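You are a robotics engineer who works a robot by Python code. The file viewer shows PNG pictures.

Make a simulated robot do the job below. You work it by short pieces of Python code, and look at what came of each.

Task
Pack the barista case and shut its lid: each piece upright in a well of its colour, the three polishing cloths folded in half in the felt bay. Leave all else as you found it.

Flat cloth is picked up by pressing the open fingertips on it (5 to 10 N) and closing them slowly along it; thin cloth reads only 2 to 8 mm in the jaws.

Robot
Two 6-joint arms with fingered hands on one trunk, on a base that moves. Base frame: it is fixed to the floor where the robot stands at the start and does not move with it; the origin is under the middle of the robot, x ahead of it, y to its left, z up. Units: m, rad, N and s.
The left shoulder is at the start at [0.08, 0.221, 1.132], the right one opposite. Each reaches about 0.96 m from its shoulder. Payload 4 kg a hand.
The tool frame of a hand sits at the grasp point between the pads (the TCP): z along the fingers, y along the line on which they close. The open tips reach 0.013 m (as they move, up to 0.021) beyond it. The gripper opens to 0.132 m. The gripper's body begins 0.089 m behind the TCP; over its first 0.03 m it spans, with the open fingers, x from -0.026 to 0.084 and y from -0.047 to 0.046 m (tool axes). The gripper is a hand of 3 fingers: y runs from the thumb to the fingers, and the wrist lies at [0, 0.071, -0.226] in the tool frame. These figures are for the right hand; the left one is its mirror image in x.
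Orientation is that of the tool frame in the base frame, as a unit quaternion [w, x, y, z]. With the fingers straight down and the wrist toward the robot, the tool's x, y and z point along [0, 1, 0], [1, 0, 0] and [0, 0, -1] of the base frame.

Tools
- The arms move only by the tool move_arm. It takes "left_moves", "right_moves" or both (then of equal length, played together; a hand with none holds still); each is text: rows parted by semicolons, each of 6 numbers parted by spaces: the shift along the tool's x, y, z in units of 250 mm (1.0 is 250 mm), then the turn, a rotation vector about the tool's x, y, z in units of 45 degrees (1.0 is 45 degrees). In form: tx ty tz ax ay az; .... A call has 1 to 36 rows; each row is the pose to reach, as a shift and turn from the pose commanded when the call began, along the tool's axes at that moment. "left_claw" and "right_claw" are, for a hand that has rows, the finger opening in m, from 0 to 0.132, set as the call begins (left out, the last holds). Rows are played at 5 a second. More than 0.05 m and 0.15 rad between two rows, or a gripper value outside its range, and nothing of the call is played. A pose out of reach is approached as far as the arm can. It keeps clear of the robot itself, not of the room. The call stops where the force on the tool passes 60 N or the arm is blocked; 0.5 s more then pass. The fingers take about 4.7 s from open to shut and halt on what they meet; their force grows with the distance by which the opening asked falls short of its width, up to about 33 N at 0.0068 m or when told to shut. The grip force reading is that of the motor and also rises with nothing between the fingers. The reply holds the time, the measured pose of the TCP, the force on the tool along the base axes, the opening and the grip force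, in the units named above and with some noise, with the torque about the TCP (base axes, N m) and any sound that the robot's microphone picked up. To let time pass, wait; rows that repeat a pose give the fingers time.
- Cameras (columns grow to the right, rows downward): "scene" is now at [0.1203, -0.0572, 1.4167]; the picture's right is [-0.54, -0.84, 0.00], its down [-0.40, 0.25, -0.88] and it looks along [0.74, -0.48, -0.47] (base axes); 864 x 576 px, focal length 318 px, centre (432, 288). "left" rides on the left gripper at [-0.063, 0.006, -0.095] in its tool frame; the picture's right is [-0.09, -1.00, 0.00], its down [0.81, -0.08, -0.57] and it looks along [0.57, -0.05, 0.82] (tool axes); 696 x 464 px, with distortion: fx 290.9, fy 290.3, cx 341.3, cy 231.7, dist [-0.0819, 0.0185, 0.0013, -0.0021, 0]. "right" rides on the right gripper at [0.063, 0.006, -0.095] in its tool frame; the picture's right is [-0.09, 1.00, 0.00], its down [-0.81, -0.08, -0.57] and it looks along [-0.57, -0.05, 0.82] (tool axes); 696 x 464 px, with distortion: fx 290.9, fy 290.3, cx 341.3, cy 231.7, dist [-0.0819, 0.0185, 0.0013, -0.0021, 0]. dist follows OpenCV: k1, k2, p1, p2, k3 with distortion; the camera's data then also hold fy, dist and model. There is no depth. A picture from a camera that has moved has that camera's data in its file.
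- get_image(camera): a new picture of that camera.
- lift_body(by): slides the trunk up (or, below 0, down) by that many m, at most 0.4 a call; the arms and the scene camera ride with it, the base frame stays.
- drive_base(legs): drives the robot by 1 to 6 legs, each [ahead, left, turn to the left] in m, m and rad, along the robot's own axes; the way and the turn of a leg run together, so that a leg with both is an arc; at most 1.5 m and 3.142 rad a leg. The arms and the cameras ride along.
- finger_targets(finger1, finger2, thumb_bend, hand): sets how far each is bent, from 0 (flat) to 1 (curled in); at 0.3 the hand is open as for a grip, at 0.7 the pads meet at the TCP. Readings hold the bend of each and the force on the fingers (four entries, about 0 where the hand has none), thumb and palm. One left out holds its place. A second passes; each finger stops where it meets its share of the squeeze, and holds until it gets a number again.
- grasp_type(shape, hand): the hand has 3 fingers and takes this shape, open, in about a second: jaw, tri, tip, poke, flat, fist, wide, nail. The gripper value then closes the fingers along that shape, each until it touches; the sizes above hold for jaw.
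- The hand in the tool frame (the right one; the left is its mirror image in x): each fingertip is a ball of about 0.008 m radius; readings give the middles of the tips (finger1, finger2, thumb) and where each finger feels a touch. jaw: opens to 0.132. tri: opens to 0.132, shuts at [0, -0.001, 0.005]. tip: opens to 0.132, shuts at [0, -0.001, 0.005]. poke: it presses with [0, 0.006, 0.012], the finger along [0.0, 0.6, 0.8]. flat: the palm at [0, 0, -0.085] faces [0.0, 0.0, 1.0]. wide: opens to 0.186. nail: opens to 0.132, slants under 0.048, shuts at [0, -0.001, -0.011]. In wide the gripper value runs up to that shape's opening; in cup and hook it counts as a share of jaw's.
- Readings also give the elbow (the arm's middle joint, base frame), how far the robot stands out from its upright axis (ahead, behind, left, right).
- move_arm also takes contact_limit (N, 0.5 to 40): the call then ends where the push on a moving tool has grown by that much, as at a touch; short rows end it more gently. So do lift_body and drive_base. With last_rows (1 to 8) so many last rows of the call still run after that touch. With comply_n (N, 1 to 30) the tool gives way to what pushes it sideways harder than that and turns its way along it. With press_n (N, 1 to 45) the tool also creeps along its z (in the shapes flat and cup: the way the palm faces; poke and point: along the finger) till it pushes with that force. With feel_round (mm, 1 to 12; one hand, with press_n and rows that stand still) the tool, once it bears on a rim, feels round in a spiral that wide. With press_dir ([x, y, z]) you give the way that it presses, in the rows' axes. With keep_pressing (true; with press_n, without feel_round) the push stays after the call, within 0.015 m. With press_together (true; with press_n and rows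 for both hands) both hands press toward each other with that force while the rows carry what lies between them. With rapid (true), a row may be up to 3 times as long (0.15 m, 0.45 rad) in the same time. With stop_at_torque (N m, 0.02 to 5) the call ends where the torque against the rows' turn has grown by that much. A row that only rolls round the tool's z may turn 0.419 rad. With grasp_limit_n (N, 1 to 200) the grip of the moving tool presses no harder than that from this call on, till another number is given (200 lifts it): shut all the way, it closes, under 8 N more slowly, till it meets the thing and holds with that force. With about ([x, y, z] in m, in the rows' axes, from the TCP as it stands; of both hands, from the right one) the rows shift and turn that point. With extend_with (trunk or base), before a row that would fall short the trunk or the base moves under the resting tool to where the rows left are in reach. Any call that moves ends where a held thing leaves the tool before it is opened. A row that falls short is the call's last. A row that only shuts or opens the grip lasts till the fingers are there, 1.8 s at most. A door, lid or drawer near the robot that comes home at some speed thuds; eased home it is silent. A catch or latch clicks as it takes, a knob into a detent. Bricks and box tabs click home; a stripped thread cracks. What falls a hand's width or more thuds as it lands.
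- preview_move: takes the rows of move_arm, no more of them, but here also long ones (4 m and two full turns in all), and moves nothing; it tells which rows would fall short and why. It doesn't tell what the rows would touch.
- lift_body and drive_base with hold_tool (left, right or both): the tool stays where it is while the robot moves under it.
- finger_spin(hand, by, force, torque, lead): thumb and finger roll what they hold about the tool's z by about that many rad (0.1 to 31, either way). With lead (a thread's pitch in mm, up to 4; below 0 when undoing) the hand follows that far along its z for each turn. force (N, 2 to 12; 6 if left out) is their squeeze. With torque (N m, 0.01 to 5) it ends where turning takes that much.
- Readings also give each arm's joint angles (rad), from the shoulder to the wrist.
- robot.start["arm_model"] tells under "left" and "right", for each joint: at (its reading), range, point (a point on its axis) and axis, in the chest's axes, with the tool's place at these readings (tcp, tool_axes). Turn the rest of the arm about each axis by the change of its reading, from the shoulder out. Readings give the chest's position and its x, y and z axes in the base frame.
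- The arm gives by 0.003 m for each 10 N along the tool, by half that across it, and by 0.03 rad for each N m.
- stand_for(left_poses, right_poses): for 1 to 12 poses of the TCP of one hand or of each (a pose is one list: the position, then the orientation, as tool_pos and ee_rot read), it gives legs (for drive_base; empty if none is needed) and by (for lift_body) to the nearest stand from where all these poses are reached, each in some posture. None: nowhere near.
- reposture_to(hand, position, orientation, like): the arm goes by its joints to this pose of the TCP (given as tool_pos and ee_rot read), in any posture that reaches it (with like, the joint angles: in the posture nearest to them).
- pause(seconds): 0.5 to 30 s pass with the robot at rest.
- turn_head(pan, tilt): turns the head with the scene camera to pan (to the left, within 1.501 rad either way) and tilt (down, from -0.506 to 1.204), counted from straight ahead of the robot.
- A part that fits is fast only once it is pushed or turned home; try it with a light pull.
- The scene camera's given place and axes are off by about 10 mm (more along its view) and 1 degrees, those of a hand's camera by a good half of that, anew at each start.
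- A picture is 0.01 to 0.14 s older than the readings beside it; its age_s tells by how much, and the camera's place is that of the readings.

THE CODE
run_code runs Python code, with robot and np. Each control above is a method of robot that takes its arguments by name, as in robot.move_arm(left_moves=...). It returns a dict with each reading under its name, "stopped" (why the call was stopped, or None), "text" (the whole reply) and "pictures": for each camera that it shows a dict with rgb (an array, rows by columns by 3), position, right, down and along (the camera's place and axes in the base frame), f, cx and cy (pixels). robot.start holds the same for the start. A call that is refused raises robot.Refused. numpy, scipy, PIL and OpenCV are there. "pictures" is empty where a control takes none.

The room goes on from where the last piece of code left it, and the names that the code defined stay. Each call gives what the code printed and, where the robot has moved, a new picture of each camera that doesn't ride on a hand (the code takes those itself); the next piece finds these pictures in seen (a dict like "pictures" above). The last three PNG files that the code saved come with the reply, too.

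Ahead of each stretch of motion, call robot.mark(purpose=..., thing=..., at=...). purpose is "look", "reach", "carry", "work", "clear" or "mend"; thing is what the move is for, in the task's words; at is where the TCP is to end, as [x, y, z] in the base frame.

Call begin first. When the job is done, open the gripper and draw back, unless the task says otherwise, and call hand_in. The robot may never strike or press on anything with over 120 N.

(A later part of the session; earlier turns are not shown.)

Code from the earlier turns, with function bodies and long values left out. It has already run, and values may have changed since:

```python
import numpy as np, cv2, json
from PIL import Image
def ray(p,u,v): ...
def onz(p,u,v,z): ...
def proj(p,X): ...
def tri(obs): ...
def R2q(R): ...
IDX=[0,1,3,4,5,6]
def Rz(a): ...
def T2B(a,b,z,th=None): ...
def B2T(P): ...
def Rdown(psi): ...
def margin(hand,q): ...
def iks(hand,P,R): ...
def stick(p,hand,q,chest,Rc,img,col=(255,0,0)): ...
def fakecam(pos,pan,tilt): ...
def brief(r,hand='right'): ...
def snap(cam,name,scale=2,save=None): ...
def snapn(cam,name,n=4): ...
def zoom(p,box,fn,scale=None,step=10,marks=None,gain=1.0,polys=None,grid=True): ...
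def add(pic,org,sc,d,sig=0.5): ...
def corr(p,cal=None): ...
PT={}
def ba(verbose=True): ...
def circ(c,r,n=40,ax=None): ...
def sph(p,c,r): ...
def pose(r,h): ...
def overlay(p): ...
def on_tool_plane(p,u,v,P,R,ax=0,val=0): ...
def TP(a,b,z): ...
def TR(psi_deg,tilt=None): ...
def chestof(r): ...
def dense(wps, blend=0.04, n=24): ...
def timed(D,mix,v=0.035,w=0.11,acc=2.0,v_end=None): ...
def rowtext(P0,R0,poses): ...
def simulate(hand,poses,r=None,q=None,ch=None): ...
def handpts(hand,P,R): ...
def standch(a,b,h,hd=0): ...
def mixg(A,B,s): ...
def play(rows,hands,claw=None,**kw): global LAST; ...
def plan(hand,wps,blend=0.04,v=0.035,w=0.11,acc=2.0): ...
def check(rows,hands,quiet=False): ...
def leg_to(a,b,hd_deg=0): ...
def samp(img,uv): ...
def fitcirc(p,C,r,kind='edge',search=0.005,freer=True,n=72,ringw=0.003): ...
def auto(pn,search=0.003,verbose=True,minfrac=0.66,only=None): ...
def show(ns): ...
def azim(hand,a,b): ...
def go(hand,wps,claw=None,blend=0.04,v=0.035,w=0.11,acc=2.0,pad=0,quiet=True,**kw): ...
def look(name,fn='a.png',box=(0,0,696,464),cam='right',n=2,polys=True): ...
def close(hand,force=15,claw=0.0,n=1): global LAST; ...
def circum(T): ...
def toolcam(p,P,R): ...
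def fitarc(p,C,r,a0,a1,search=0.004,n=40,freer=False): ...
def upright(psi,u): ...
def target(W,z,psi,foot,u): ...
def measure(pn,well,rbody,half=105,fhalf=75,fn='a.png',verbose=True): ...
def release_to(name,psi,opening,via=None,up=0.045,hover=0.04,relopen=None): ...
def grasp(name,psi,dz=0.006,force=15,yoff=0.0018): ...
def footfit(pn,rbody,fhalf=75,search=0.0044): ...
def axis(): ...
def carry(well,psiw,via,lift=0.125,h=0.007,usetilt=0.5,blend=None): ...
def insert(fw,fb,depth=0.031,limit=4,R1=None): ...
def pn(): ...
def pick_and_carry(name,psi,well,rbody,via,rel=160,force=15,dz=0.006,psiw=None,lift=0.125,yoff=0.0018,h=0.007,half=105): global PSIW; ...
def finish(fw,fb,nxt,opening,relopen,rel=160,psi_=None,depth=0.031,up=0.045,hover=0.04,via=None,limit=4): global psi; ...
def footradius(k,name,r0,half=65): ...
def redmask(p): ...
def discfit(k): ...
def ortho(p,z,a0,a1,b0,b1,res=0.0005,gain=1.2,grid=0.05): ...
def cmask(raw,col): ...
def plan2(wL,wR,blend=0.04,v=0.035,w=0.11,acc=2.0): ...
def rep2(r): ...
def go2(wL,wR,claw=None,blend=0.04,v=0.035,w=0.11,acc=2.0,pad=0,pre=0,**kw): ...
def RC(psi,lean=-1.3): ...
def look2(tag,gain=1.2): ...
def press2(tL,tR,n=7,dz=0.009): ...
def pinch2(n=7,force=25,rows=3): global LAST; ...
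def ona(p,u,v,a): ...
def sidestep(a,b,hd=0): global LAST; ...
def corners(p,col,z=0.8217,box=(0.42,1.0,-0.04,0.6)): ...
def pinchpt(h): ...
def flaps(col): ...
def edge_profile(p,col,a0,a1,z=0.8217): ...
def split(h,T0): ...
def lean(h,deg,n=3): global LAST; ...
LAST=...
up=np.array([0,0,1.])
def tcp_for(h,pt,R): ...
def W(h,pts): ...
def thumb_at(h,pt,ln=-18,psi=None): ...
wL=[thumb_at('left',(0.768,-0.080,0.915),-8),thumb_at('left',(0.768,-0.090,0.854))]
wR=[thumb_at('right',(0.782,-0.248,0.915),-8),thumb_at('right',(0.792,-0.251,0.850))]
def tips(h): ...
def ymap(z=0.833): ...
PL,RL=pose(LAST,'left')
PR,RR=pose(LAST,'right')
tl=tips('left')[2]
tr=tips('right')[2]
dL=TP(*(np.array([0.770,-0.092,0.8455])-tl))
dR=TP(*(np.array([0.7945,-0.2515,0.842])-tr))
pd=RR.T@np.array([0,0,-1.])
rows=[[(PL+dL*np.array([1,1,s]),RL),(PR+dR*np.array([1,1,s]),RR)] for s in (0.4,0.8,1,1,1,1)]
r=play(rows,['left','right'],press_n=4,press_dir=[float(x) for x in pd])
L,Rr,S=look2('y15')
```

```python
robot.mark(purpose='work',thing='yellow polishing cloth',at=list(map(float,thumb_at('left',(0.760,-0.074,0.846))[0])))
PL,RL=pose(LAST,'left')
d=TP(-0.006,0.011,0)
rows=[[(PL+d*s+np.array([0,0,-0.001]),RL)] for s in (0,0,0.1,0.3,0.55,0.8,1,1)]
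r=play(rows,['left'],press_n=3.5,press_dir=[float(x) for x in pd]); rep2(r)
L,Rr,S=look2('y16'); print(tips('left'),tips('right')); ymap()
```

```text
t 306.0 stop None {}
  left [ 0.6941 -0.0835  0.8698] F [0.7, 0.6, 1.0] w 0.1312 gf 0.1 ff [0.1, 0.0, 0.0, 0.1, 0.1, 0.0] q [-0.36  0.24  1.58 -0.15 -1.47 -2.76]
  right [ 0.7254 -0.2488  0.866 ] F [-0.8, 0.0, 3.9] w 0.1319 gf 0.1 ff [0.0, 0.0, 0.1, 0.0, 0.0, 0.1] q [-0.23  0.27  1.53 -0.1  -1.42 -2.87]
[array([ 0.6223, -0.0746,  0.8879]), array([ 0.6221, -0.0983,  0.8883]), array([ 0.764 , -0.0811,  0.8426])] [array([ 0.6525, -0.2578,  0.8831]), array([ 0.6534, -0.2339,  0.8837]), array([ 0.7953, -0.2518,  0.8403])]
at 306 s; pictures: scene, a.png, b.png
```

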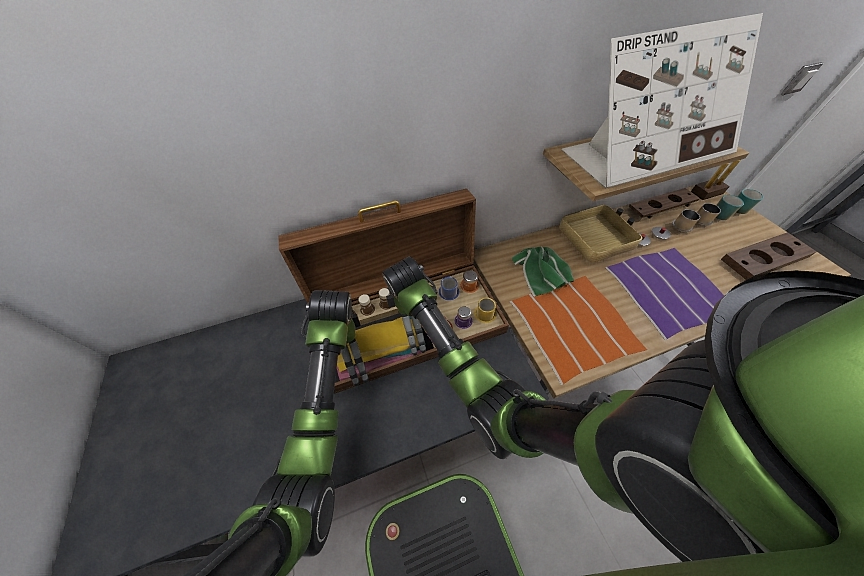

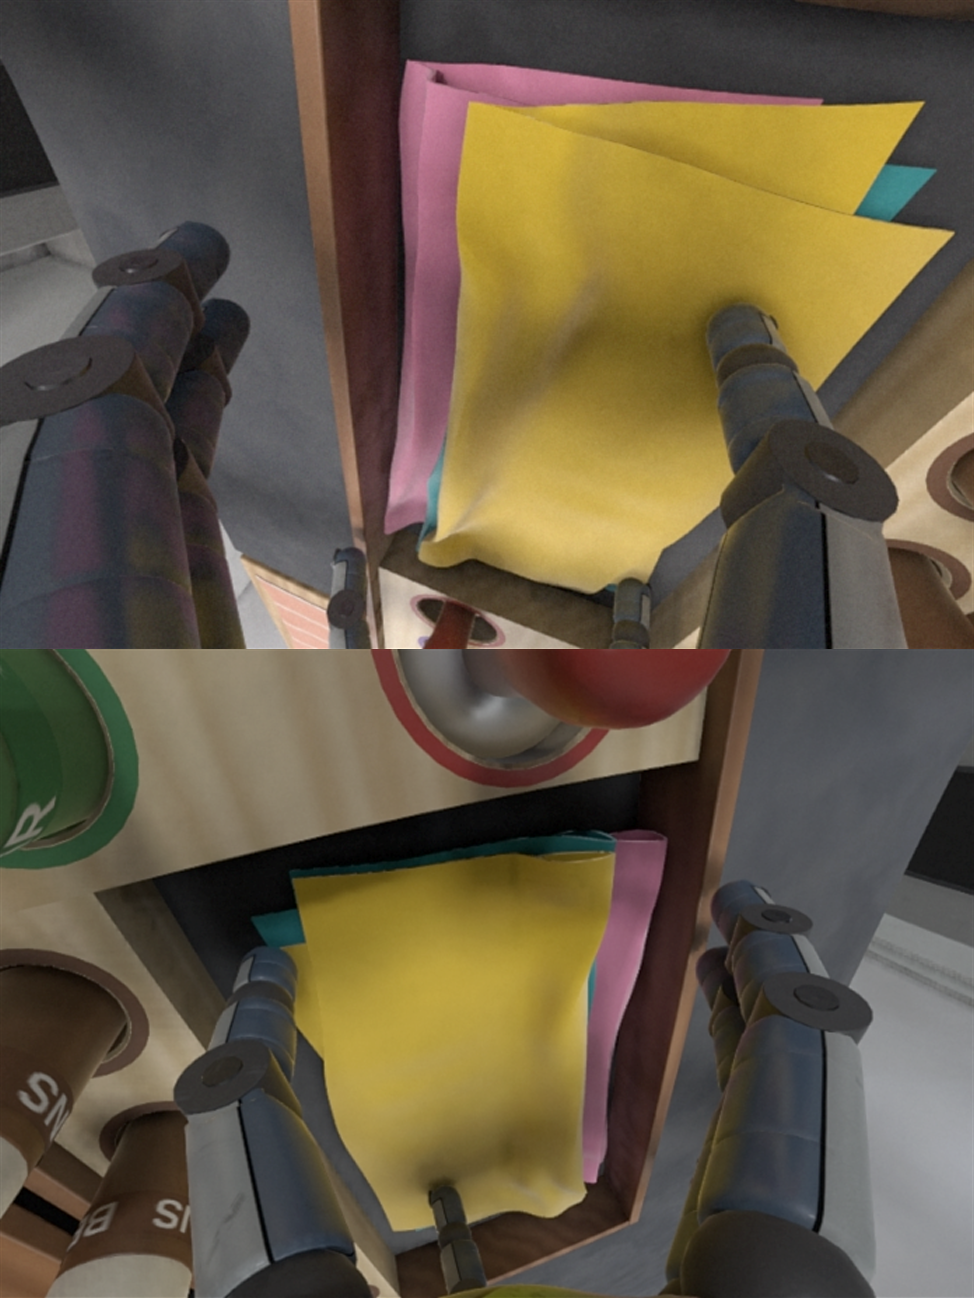

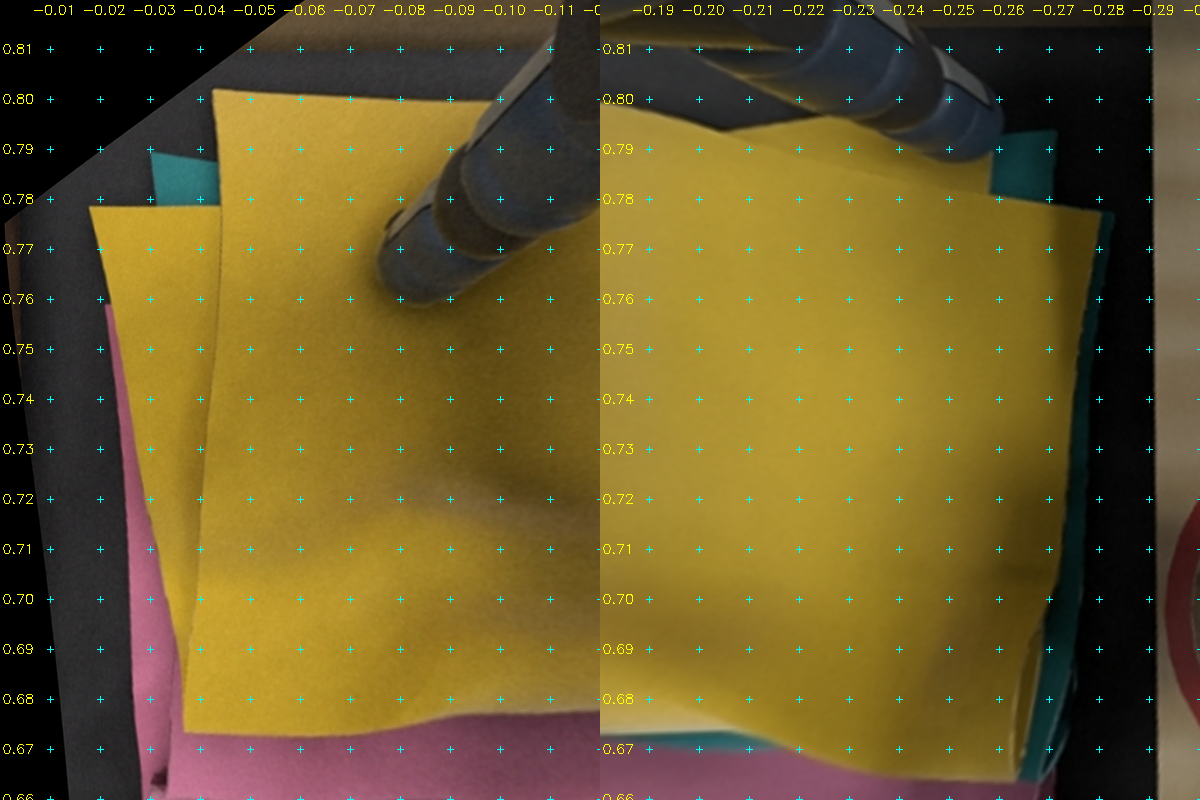

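```python
PL,RL=pose(LAST,'left')
rows=[[(PL+np.array([0,0,-0.002]),RL)]]*4
r=play(rows,['left'],press_n=4,press_dir=[float(x) for x in pd]); rep2(r); print(tips('left')[2])
if r['left_wrist_force'][2]>2.3:
    PL,RL=pose(LAST,'left')
    d=TP(-0.006,0.011,0)
    rows=[[(PL+d*s,RL)] for s in (0.1,0.3,0.55,0.8,1,1)]
    r=play(rows,['left'],press_n=3.5,press_dir=[float(x) for x in pd]); rep2(r)
L,Rr,S=look2('y17'); print(tips('left'),tips('right')); ymap()
```

```text
t 307.4 stop None {}
  left [ 0.6941 -0.0833  0.868 ] F [0.3, 0.4, 3.2] w 0.1312 gf 0.1 ff [0.0, 0.1, 0.1, 0.0, 0.0, 0.0] q [-0.36  0.24  1.58 -0.15 -1.46 -2.76]
  right [ 0.7253 -0.2489  0.8663] F [-1.3, 0.2, 4.3] w 0.1319 gf 0.1 ff [0.0, 0.1, 0.1, 0.1, 0.0, 0.1] q [-0.23  0.27  1.53 -0.1  -1.42 -2.87]
[ 0.764  -0.0805  0.8405]
t 308.8 stop None {}
  left [ 0.6884 -0.0731  0.8674] F [1.5, -0.9, 3.4] w 0.1312 gf 0.0 ff [0.1, 0.0, 0.0, 0.0, 0.0, 0.0] q [-0.35  0.22  1.61 -0.14 -1.47 -2.78]
  right [ 0.7252 -0.2488  0.8662] F [-1.1, 0.2, 3.3] w 0.1319 gf 0.1 ff [0.0, 0.0, 0.0, 0.0, 0.0, 0.0] q [-0.23  0.27  1.53 -0.1  -1.42 -2.87]
[array([ 0.6165, -0.064 ,  0.8852]), array([ 0.6162, -0.0877,  0.8856]), array([ 0.7587, -0.0709,  0.8405])] [array([ 0.6524, -0.2579,  0.8834]), array([ 0.6533, -0.2339,  0.8839]), array([ 0.7948, -0.2513,  0.8395])]
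at 309 s; pictures: scene, a.png, b.png
```

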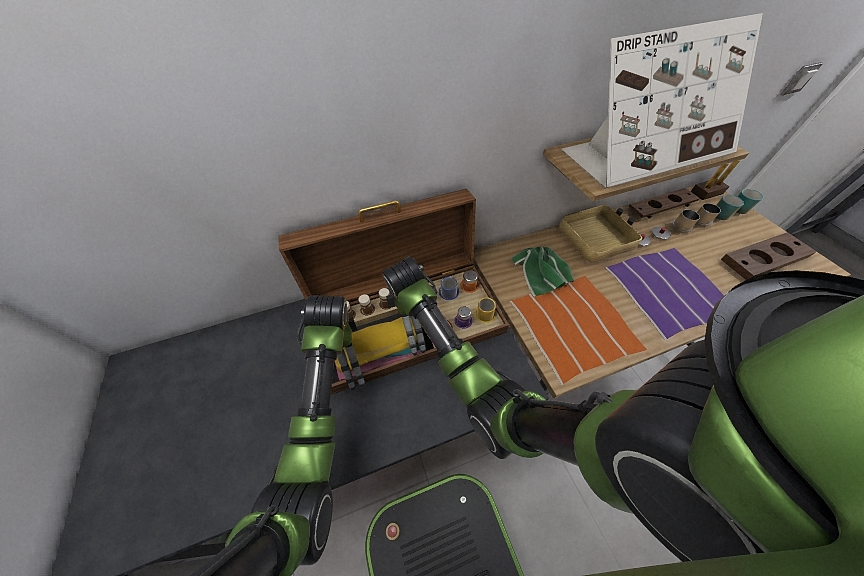

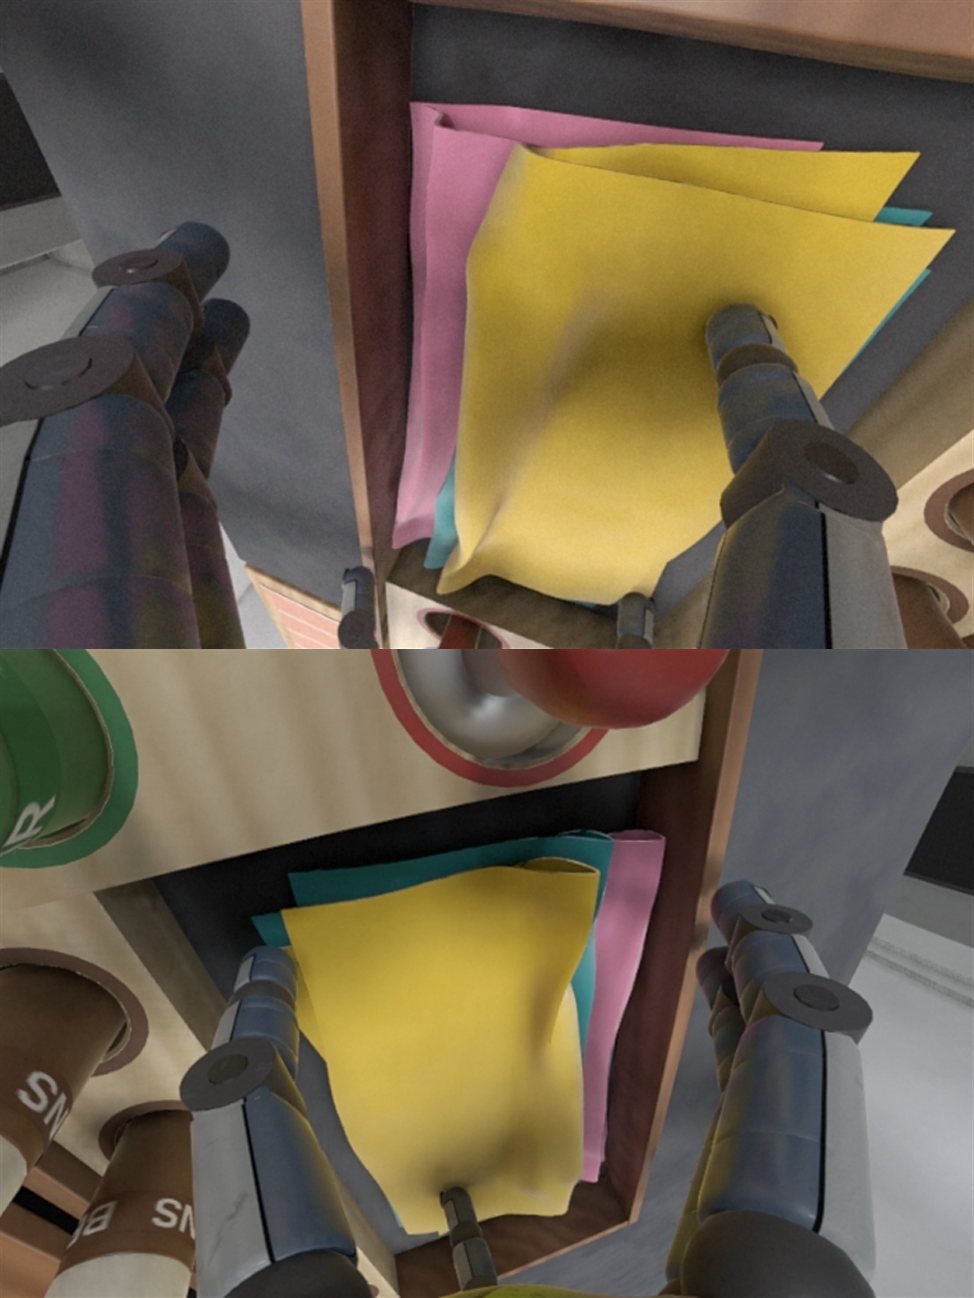

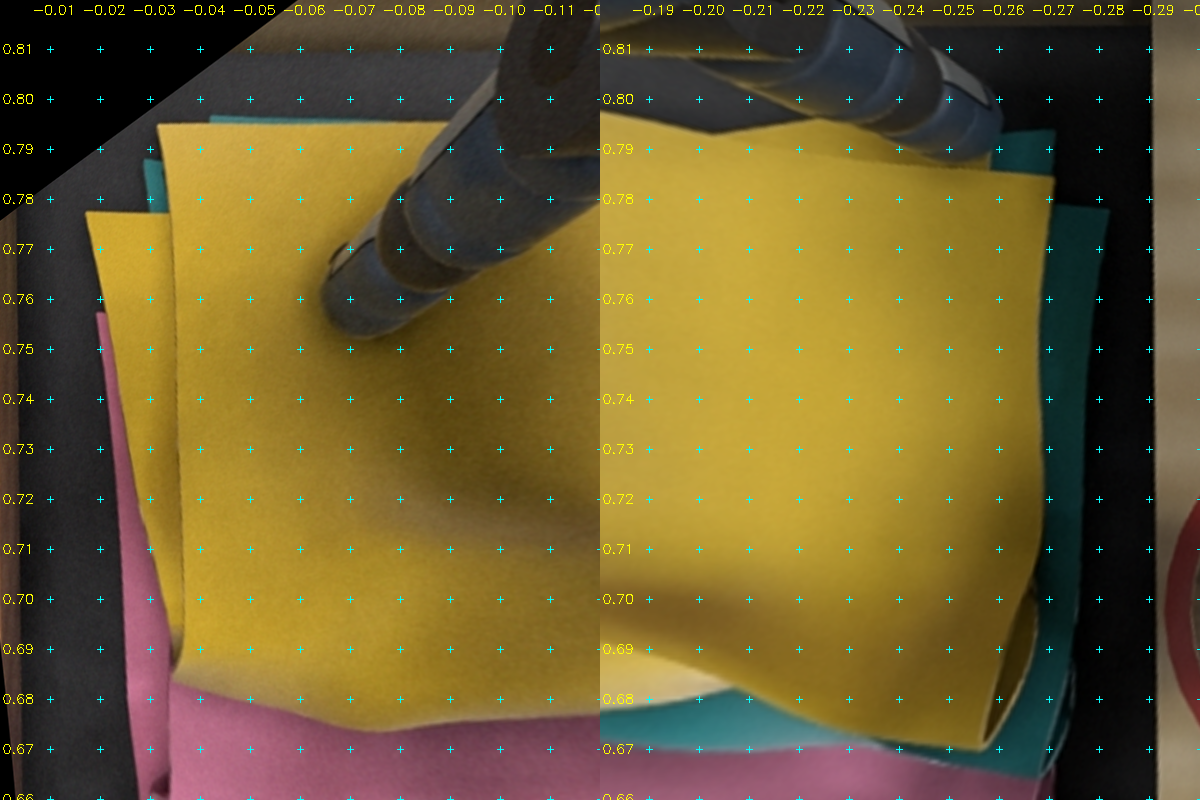

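```python
PL,RL=pose(LAST,'left')
d=TP(-0.005,0.007,0)
rows=[[(PL+d*s,RL)] for s in (0.2,0.5,0.8,1)]
r=play(rows,['left'],press_n=3.5,press_dir=[float(x) for x in pd]); rep2(r)
L,Rr,S=look2('y18'); ymap(); Image.open('b.png').save('c.png')
PL,RL=pose(LAST,'left'); PR,RR=pose(LAST,'right')
robot.mark(purpose='clear',thing='yellow polishing cloth',at=list(map(float,PR+np.array([0,0,0.06]))))
go2([(PL+up*0.02,RL),(PL+up*0.06,RL)],[(PR+up*0.02,RR),(PR+up*0.06,RR)],blend=0.005,v=0.02)
L,Rr,S=look2('y19'); ymap()
```

```text
t 310.1 stop None {}
  left [ 0.6834 -0.066   0.8676] F [1.5, -1.2, 3.3] w 0.1312 gf 0.2 ff [0.1, 0.1, 0.1, 0.0, 0.0, 0.0] q [-0.33  0.2   1.64 -0.14 -1.47 -2.79]
  right [ 0.7251 -0.2486  0.8658] F [-1.2, 0.3, 3.6] w 0.1316 gf 0.0 ff [0.1, 0.0, 0.0, 0.0, 0.0, 0.0] q [-0.23  0.27  1.53 -0.1  -1.42 -2.88]
t 311.6 stop None {}
  left [ 0.6833 -0.0656  0.9264] F [0.2, 0.8, 0.9] w 0.1312 gf 0.1 ff [0.0, 0.1, 0.0, 0.0, 0.1, 0.1] q [-0.33  0.24  1.76 -0.14 -1.64 -2.81]
  right [ 0.7257 -0.2486  0.9251] F [-0.3, -0.2, -0.1] w 0.1316 gf 0.0 ff [0.0, 0.0, 0.0, 0.1, 0.0, 0.0] q [-0.23  0.31  1.66 -0.1  -1.58 -2.89]
at 312 s; pictures: scene, c.png, a.png, b.png
```

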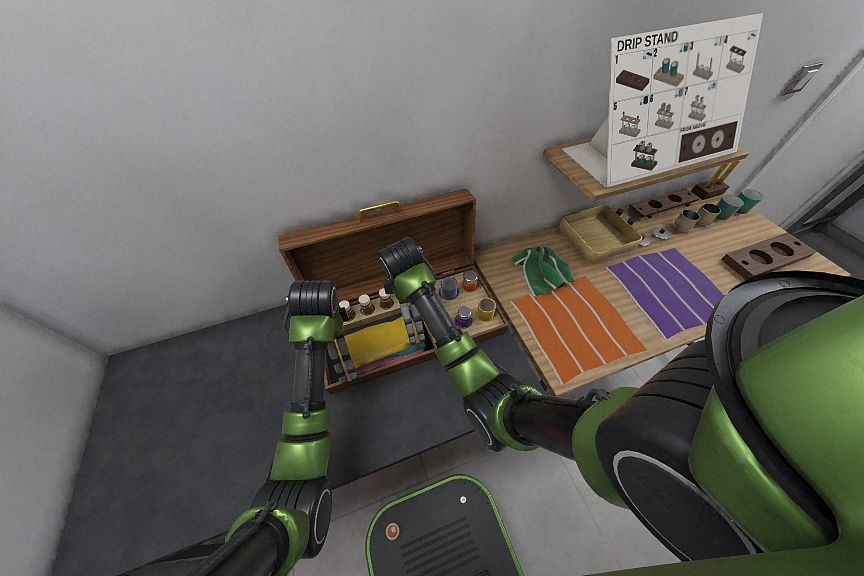

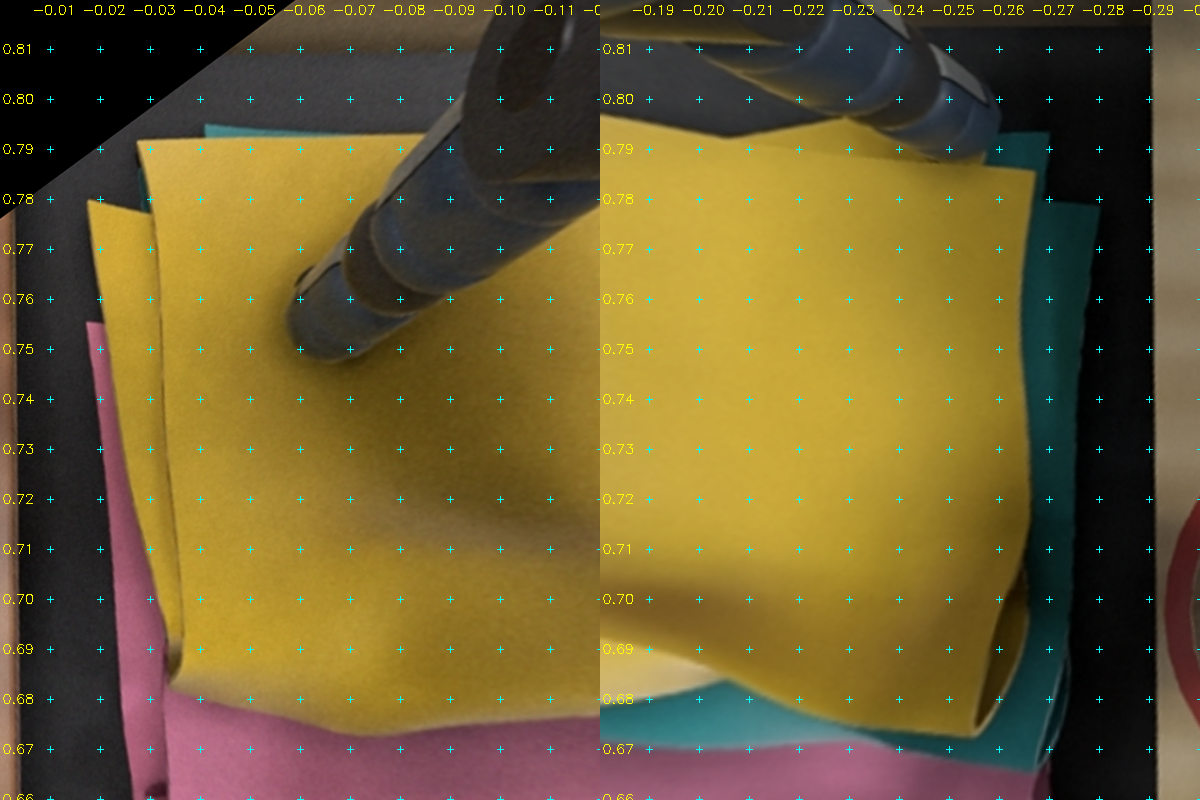

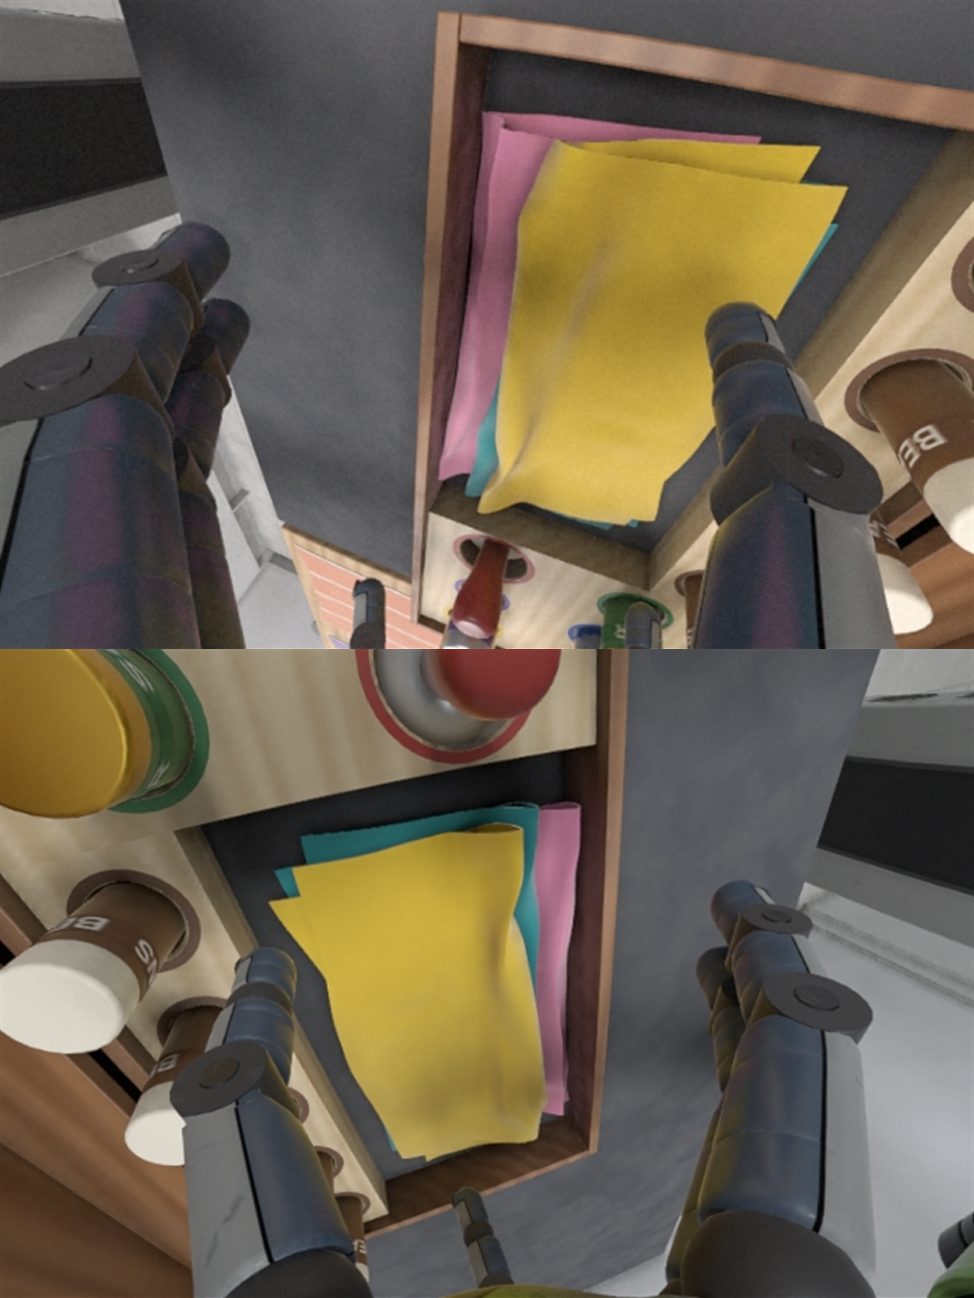

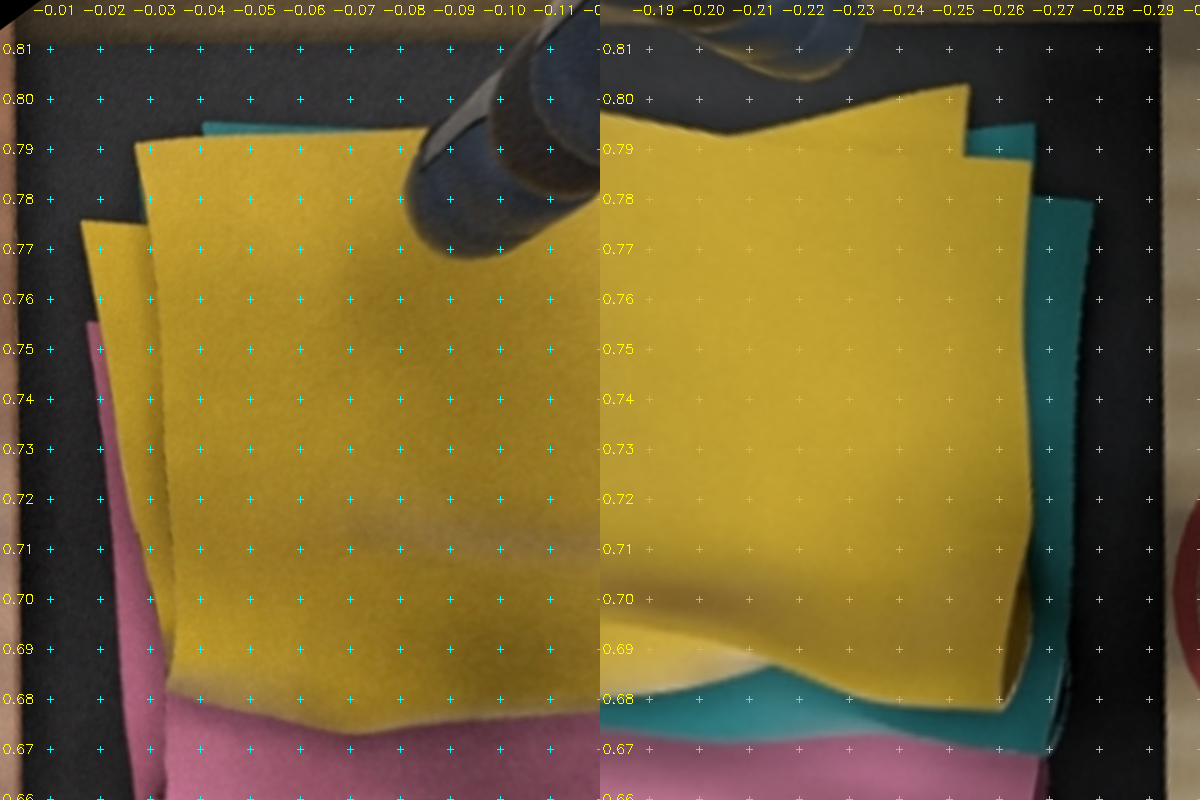

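```python
X,e=tri([(L,481/1.4,513/1.4),(Rr,522/1.4,(831-649)/1.4)]); print('yellow fold right',B2T(X),e)
print({k:B2T(PT[k]).round(4) for k in ('hL','hR','hdL','hdR')})
HG=np.array([0.881,0.869]); HD=np.array([0.940,-0.253,1.133]); rad=np.hypot(HD[0]-HG[0],HD[2]-HG[1]); th0=np.arctan2(HD[2]-HG[1],HD[0]-HG[0]); print(rad,np.degrees(th0))
def arcpose(phi,l0,l1,tot=97,psi=180):
    th=th0+np.radians(phi); R=RC(psi,l0+(l1-l0)*phi/tot)
    return (TP(HG[0]+rad*np.cos(th),HD[1],HG[1]+rad*np.sin(th))+R@np.array([0,0,0.002]),R)
for l0,l1 in [(30,45),(35,50),(40,55),(40,60),(45,65)]:
    ps=[(TP(0.74,-0.25,1.05),RC(179,10)),(TP(0.8,-0.25,1.17),RC(180,25))]+[arcpose(p,l0,l1) for p in np.linspace(0,97,15)]
    Q,E=simulate('right',ps); print(l0,l1,E.max().round(4),round(min(margin('right',q) for q in Q),2),Q[2][IDX].round(2),Q[9][IDX].round(2),Q[-1][IDX].round(2))
zoom(S,(330,180,430,250),'b.png',scale=10,step=5,gain=1.1,marks=proj(S,np.array([PT['hdL'],PT['hdR']])))
zoom(S,(300,250,520,400),'c.png',scale=5,grid=False,gain=1.3)
```

```text
yellow fold right [ 0.6897 -0.2679  0.8604] [0.0006, 0.0006]
{'hL': array([ 0.8802, -0.0838,  0.8687]), 'hR': array([ 0.8827, -0.4247,  0.8693]), 'hdL': array([ 0.9374, -0.2031,  1.1343]), 'hdR': array([ 0.9433, -0.3032,  1.1318])}
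0.27051247660690253 77.40227197984773
30 45 0.0 0.02 [-0.21  0.55  1.69 -0.23 -1.03 -2.95] [-0.38 -0.09  2.35 -0.45 -0.97 -2.79] [-0.64 -0.53  2.02 -1.53 -0.64 -1.55]
35 50 0.0 0.02 [-0.21  0.49  1.72 -0.26 -0.93 -2.93] [-0.39 -0.15  2.34 -0.53 -0.84 -2.71] [-0.67 -0.54  1.97 -1.75 -0.68 -1.35]
40 55 0.0 0.02 [-0.22  0.45  1.75 -0.3  -0.82 -2.9 ] [-0.4  -0.2   2.33 -0.64 -0.72 -2.61] [-0.69 -0.54  1.91 -1.93 -0.75 -1.17]
40 60 0.0 0.02 [-0.22  0.45  1.75 -0.3  -0.82 -2.9 ] [-0.41 -0.22  2.32 -0.71 -0.66 -2.54] [-0.71 -0.53  1.84 -2.08 -0.83 -1.03]
45 65 0.0 0.02 [-0.22  0.4   1.76 -0.35 -0.71 -2.86] [-0.42 -0.26  2.29 -0.89 -0.55 -2.36] [-0.73 -0.51  1.77 -2.2  -0.92 -0.92]
at 312 s; pictures: b.png, c.png
```

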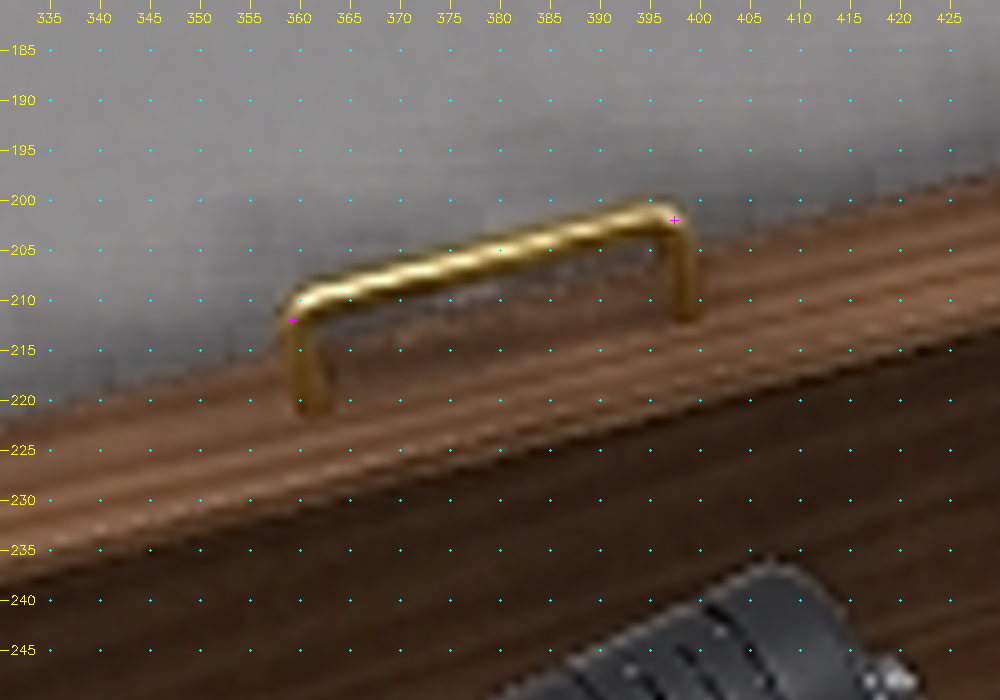

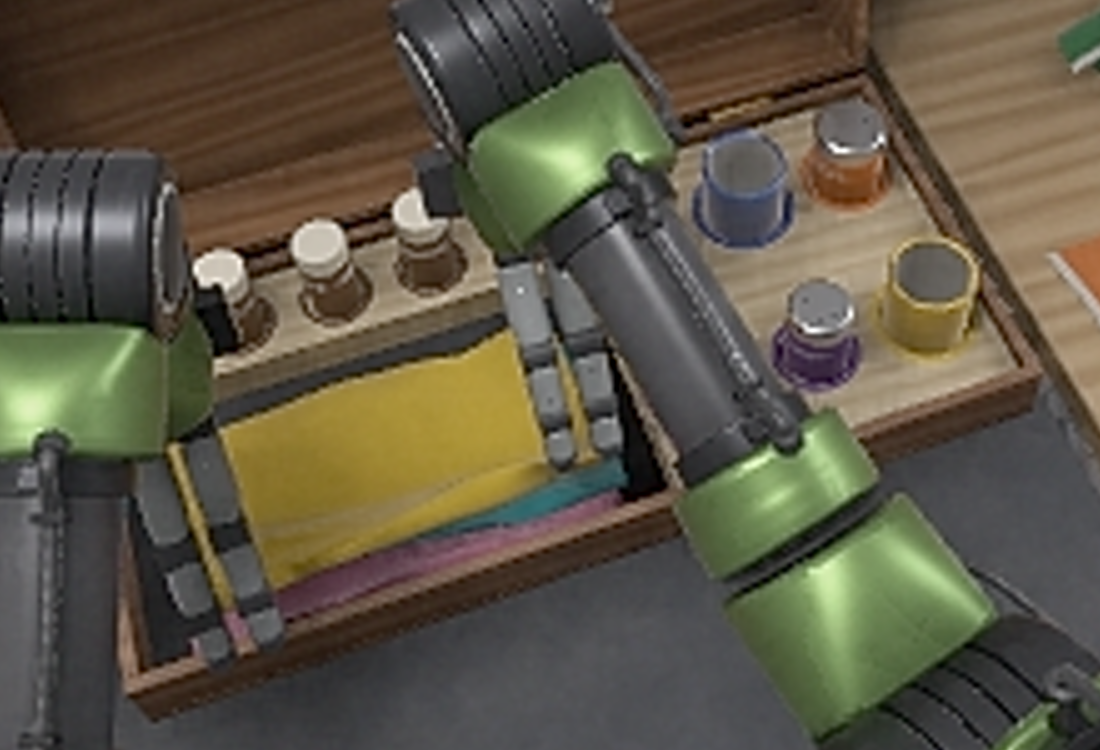

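```python
ps=[arcpose(p,35,50,psi=179) for p in np.linspace(0,97,15)]
Q,E=simulate('right',[(TP(0.74,-0.25,1.05),RC(176,10)),(TP(0.8,-0.25,1.17),RC(177,25))]+ps); print([round(margin('right',q),2) for q in Q], Q[:,3].round(2))
Pg,Rg=arcpose(0,35,50,psi=179)
pre=Pg-Rg[:,2]*0.035
wR=[(TP(0.735,-0.25,1.05),RC(176,5)),(TP(0.84,-0.253,1.195),RC(178,30)),(pre,Rg)]
wL=[(TP(0.655,-0.04,0.985),RC(186,-5)),(TP(0.57,0.09,1.0),RC(198,8)),(TP(0.55,0.12,1.0),RC(202,10))]
rows=plan2(wL,wR,0.05,0.028,0.09,2.0); print(len(rows),check(rows,['left','right'],False))
robot.mark(purpose='reach',thing='lid of the barista case',at=list(map(float,Pg)))
go2(wL,wR,claw=[0.132,0.030],blend=0.05,v=0.028,w=0.09,pad=1)
L,Rr,S=look2('lid0'); print(tips('right'))
```

```text
[np.float64(0.13), np.float64(0.06), np.float64(0.1), np.float64(0.1), np.float64(0.1), np.float64(0.11), np.float64(0.13), np.float64(0.17), np.float64(0.23), np.float64(0.23), np.float64(0.21), np.float64(0.22), np.float64(0.26), np.float64(0.32), np.float64(0.4), np.float64(0.49), np.float64(0.6)] [2.11 2.16 1.72 1.85 1.97 2.08 2.17 2.25 2.3  2.34 2.35 2.34 2.31 2.25 2.17 2.07 1.96]
left rows 16 ikerr 0.0 margin 0.0 qend [-0.01 -0.41  2.57 -0.31 -1.33 -2.81]
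right rows 16 ikerr 0.0 margin 0.045 qend [-0.23  0.5   1.82 -0.28 -1.03 -2.93]
16 False
left rows 17 ikerr 0.0001 margin 0.0 qend [-0.01 -0.41  2.57 -0.31 -1.33 -2.81]
right rows 17 ikerr 0.0 margin 0.045 qend [-0.23  0.5   1.82 -0.28 -1.03 -2.93]
Traceback (most recent call last):
  File "code107", line 9, in <module>
    go2(wL,wR,claw=[0.132,0.030],blend=0.05,v=0.028,w=0.09,pad=1)
    ~~~^^^^^^^^^^^^^^^^^^^^^^^^^^^^^^^^^^^^^^^^^^^^^^^^^^^^^^^^^^
  File "code47", line 9, in go2
    assert check(rows,['left','right'],True),'plan not feasible'
           ~~~~~^^^^^^^^^^^^^^^^^^^^^^^^^^^^
AssertionError: plan not feasible
at 312 s; pictures: none, as the robot has not moved
```

```python
wL=[(TP(0.665,-0.045,0.98),RC(186,-8)),(TP(0.62,0.09,0.985),RC(198,2)),(TP(0.61,0.125,0.98),RC(202,4))]
rows=plan2(wL,wR,0.05,0.028,0.09,2.0); print(len(rows),check(rows,['left','right'],False))
robot.mark(purpose='reach',thing='lid of the barista case',at=list(map(float,Pg)))
go2(wL,wR,claw=[0.132,0.030],blend=0.05,v=0.028,w=0.09,pad=1)
L,Rr,S=look2('lid0'); print(tips('right'))
```

```text
left rows 16 ikerr 0.0 margin 0.14 qend [ 0.04 -0.18  2.36 -0.24 -1.44 -2.86]
right rows 16 ikerr 0.0 margin 0.045 qend [-0.23  0.5   1.82 -0.28 -1.03 -2.93]
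16 True
t 315.2 stop None {}
  left [0.6105 0.1257 0.9799] F [1.1, 0.9, 0.6] w 0.1312 gf 0.0 ff [0.0, 0.0, 0.0, 0.0, 0.1, 0.1] q [ 0.05 -0.18  2.36 -0.23 -1.45 -2.87]
  right [ 0.922  -0.2522  1.1584] F [-0.1, 0.0, 1.4] w 0.0292 gf 0.0 ff [0.0, 0.0, 0.0, 0.0, 0.0, 0.1] q [-0.23  0.5   1.82 -0.28 -1.04 -2.93]
[array([ 0.9058, -0.2642,  1.1406]), array([ 0.9067, -0.2398,  1.1401]), array([ 0.9448, -0.2527,  1.1686])]
at 315 s; pictures: scene, a.png
```

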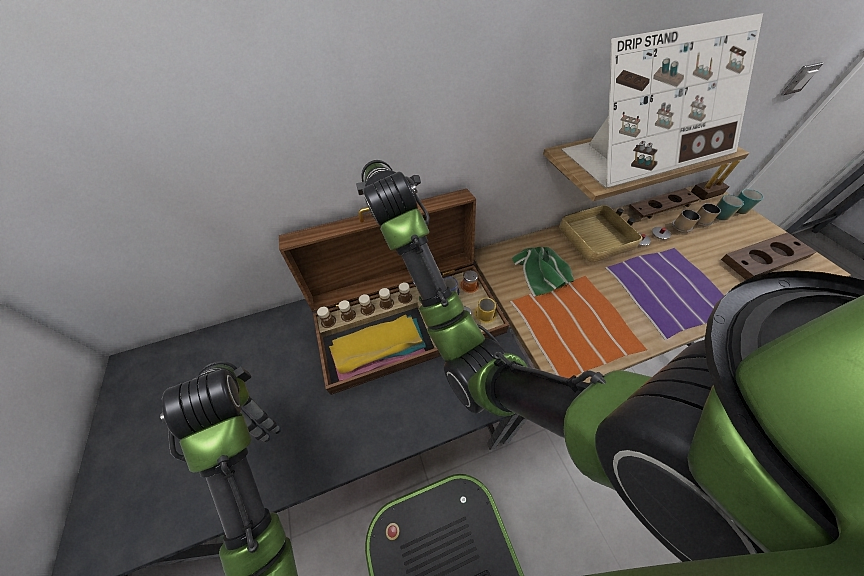

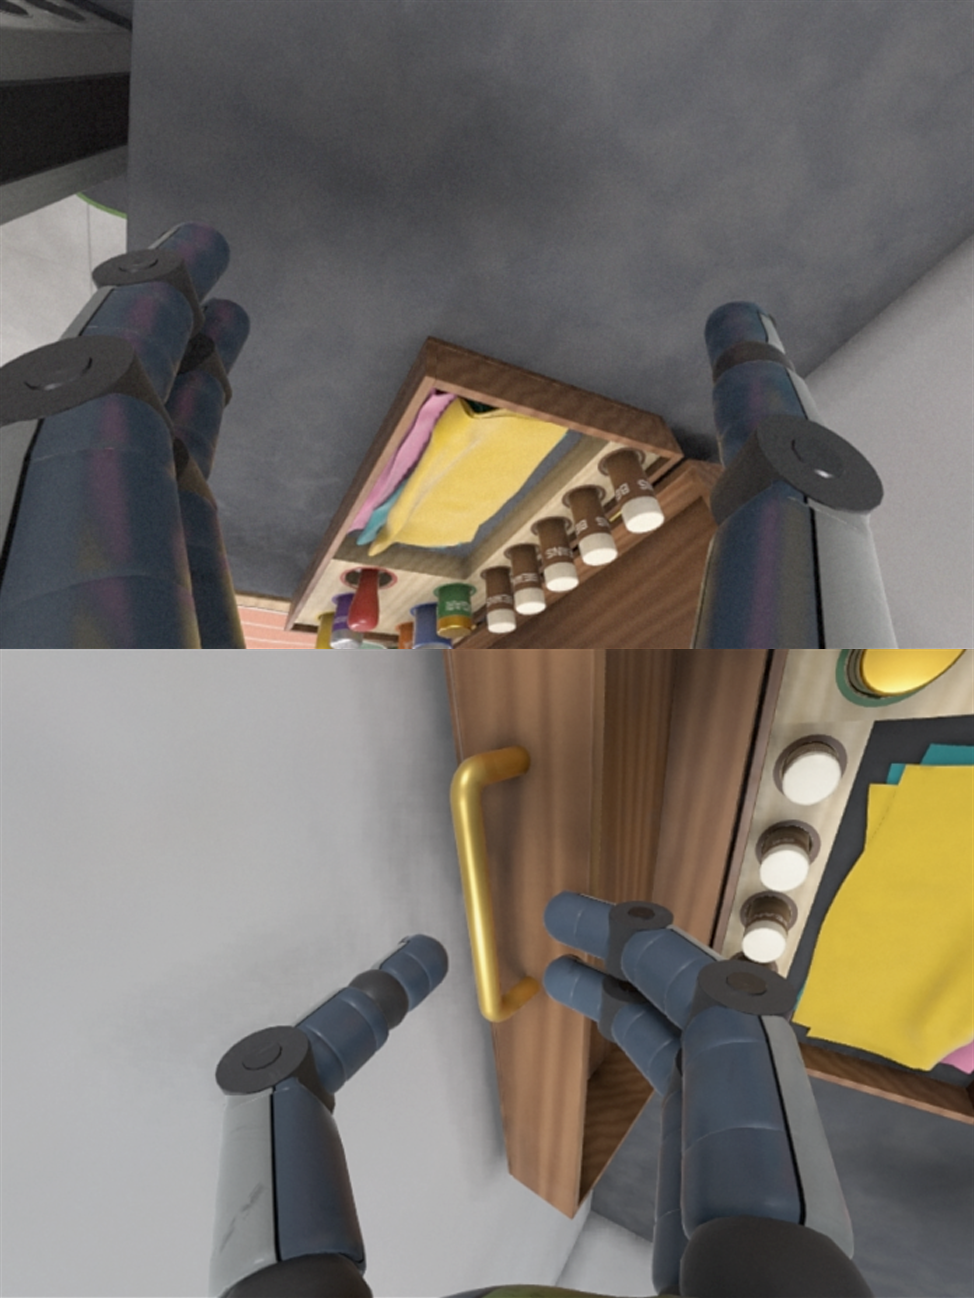

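```python
zoom(S,(340,190,420,240),'b.png',scale=10,step=5,gain=1.1); zoom(Rr,(300,50,440,290),'c.png',scale=4,gain=1.1)
for n,(ur,us) in dict(hdR=((333.5,91),(397,202.3)),hdL=((352.5,258),(360,210.8)),footR=((372,79),(398.5,211.5)),footL=((380,241),(361.3,220))).items():
    X,e=tri([(Rr,*ur),(S,*us)]); PT[n+'2']=X; print(n,B2T(X).round(4),e)
print(LAST['chest position'])
```

```text
hdR [ 0.9471 -0.3023  1.1283] [0.0001, 0.0001]
hdL [ 0.9462 -0.2058  1.13  ] [0.0004, 0.0004]
footR [ 0.943  -0.3028  1.1012] [0.0007, 0.0007]
footL [ 0.9414 -0.2032  1.1043] [0.0009, 0.0009]
[0.1326, -0.1851, 1.4117]
at 315 s; pictures: b.png, c.png
```

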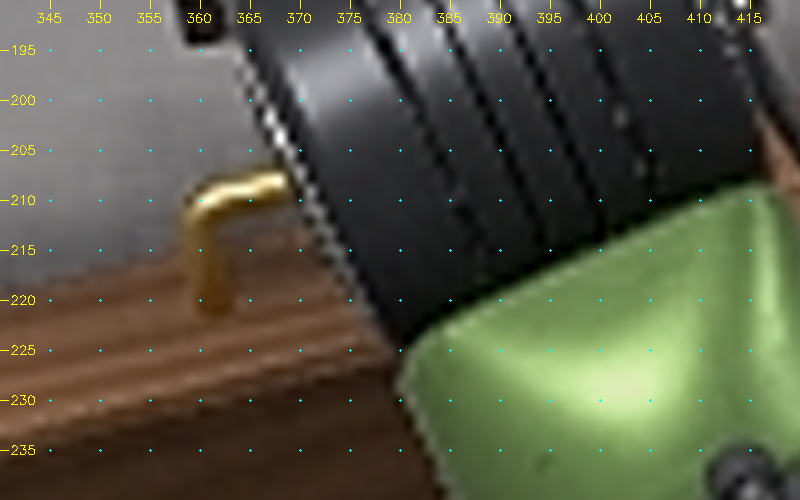

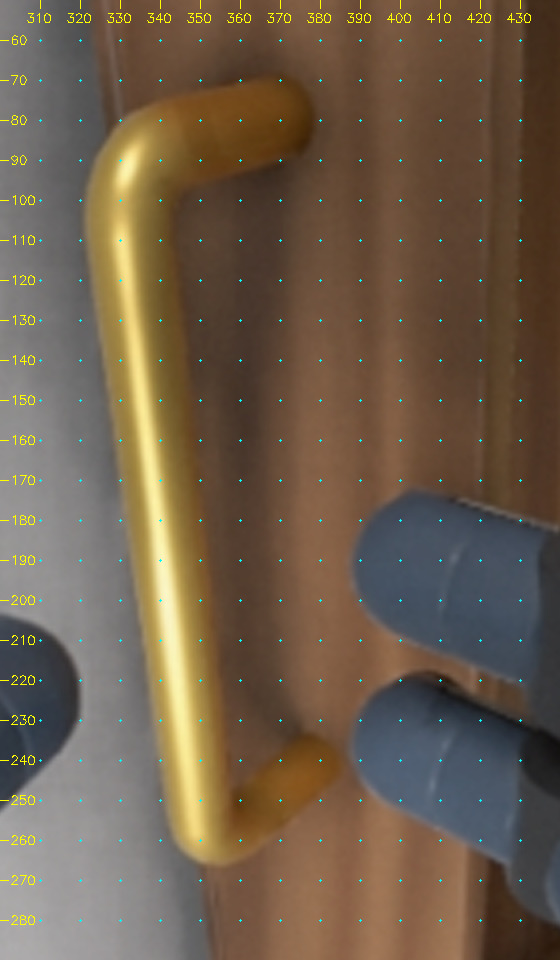

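```python
P,R=pose(LAST,'right')
def tool_on_x(u,v,x):
    o,d=ray(Rr,u,v); o=R.T@(o-P); d=R.T@d; t=(x-o[0])/d[0]; return (o+t*d).round(4)
K=dict(fd=tool_on_x(457,189,0.021),fm=tool_on_x(530,236,0.023),td=tool_on_x(270,248,0.005),tm=tool_on_x(187,291,0.011)); print(K,LAST['right_fingertips'])
# wall: junction of table and wall seen from the hand camera, lid corners
print('lid top corners',B2T(onz(Rr,573/1.4,(1218-649)/1.4,1.106)),B2T(onz(Rr,510/1.4,(1170-649)/1.4,1.099)))
print('table/wall',B2T(onz(L,974/1.4,228/1.4,0.8205)),B2T(onz(L,806/1.4,375/1.4,0.8205)))
bar=np.array([0.9467,-0.254,1.130])
for ln in (28,31,35):
    Rg=RC(179,ln); Pg=TP(*bar)+Rg@np.array([0,0,0.002])
    print(ln,{k:B2T(Pg+Rg@(v-np.array([0,np.sign(v[1])*0.004,0])))[[0,2]].round(4) for k,v in K.items()},B2T(Pg+Rg@np.array([0,0.018,0.005]))[[0,2]].round(4))
```

```text
{'fd': array([ 0.021 ,  0.0385, -0.0097]), 'fm': array([ 0.023 ,  0.0474, -0.0424]), 'td': array([ 0.005 , -0.0318, -0.0159]), 'tm': array([ 0.011 , -0.0507, -0.0427])} [[0.0123, 0.0233, 0.0056], [-0.0121, 0.0232, 0.0062], [0.0, -0.0245, 0.0045]]
lid top corners [ 0.911  -0.0006  1.106 ] [ 0.9703 -0.0039  1.099 ]
table/wall [0.9753 0.2649 0.8205] [0.9792 0.1033 0.8205]
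28 {'fd': array([0.9123, 1.1206]), 'fm': array([0.889 , 1.1453]), 'td': array([0.9646, 1.1553]), 'tm': array([0.9686, 1.1879])} [0.9341 1.1154]
31 {'fd': array([0.9128, 1.1188]), 'fm': array([0.8883, 1.1423]), 'td': array([0.9633, 1.1562]), 'tm': array([0.9656, 1.1889])} [0.9349 1.1147]
35 {'fd': array([0.9137, 1.1165]), 'fm': array([0.8876, 1.1382]), 'td': array([0.9614, 1.1573]), 'tm': array([0.9614, 1.1901])} [0.936  1.1139]
at 315 s; pictures: none, as the robot has not moved
```

```python
Rg=RC(179,33.5); Pg=TP(*bar)+Rg@np.array([0,0,0.0015])
r=go('right',[(Pg-Rg[:,2]*0.018,Rg),(Pg,Rg)],claw=0.020,blend=0.005,v=0.012,contact_limit=5)
L,Rr,S=look2('lid1'); print(tips('right'),LAST['right_finger forces'])
```

```text
t=317.4 rows=5 stop=None T=[ 0.9474 -0.2542  1.1289] err_mm=[-0.1 -0.2  0.2] rot=[ 0.005  0.    -0.003] F=[-0.9, 1.1, 1.4] w=0.0177 gf=0.0 {}
[array([ 0.9357, -0.2656,  1.1131]), array([ 0.9359, -0.2418,  1.1158]), array([ 0.9648, -0.2545,  1.1349])] [0.1, 0.0, 0.0, 0.0, 0.1, 0.0]
at 317 s; pictures: scene, a.png
```

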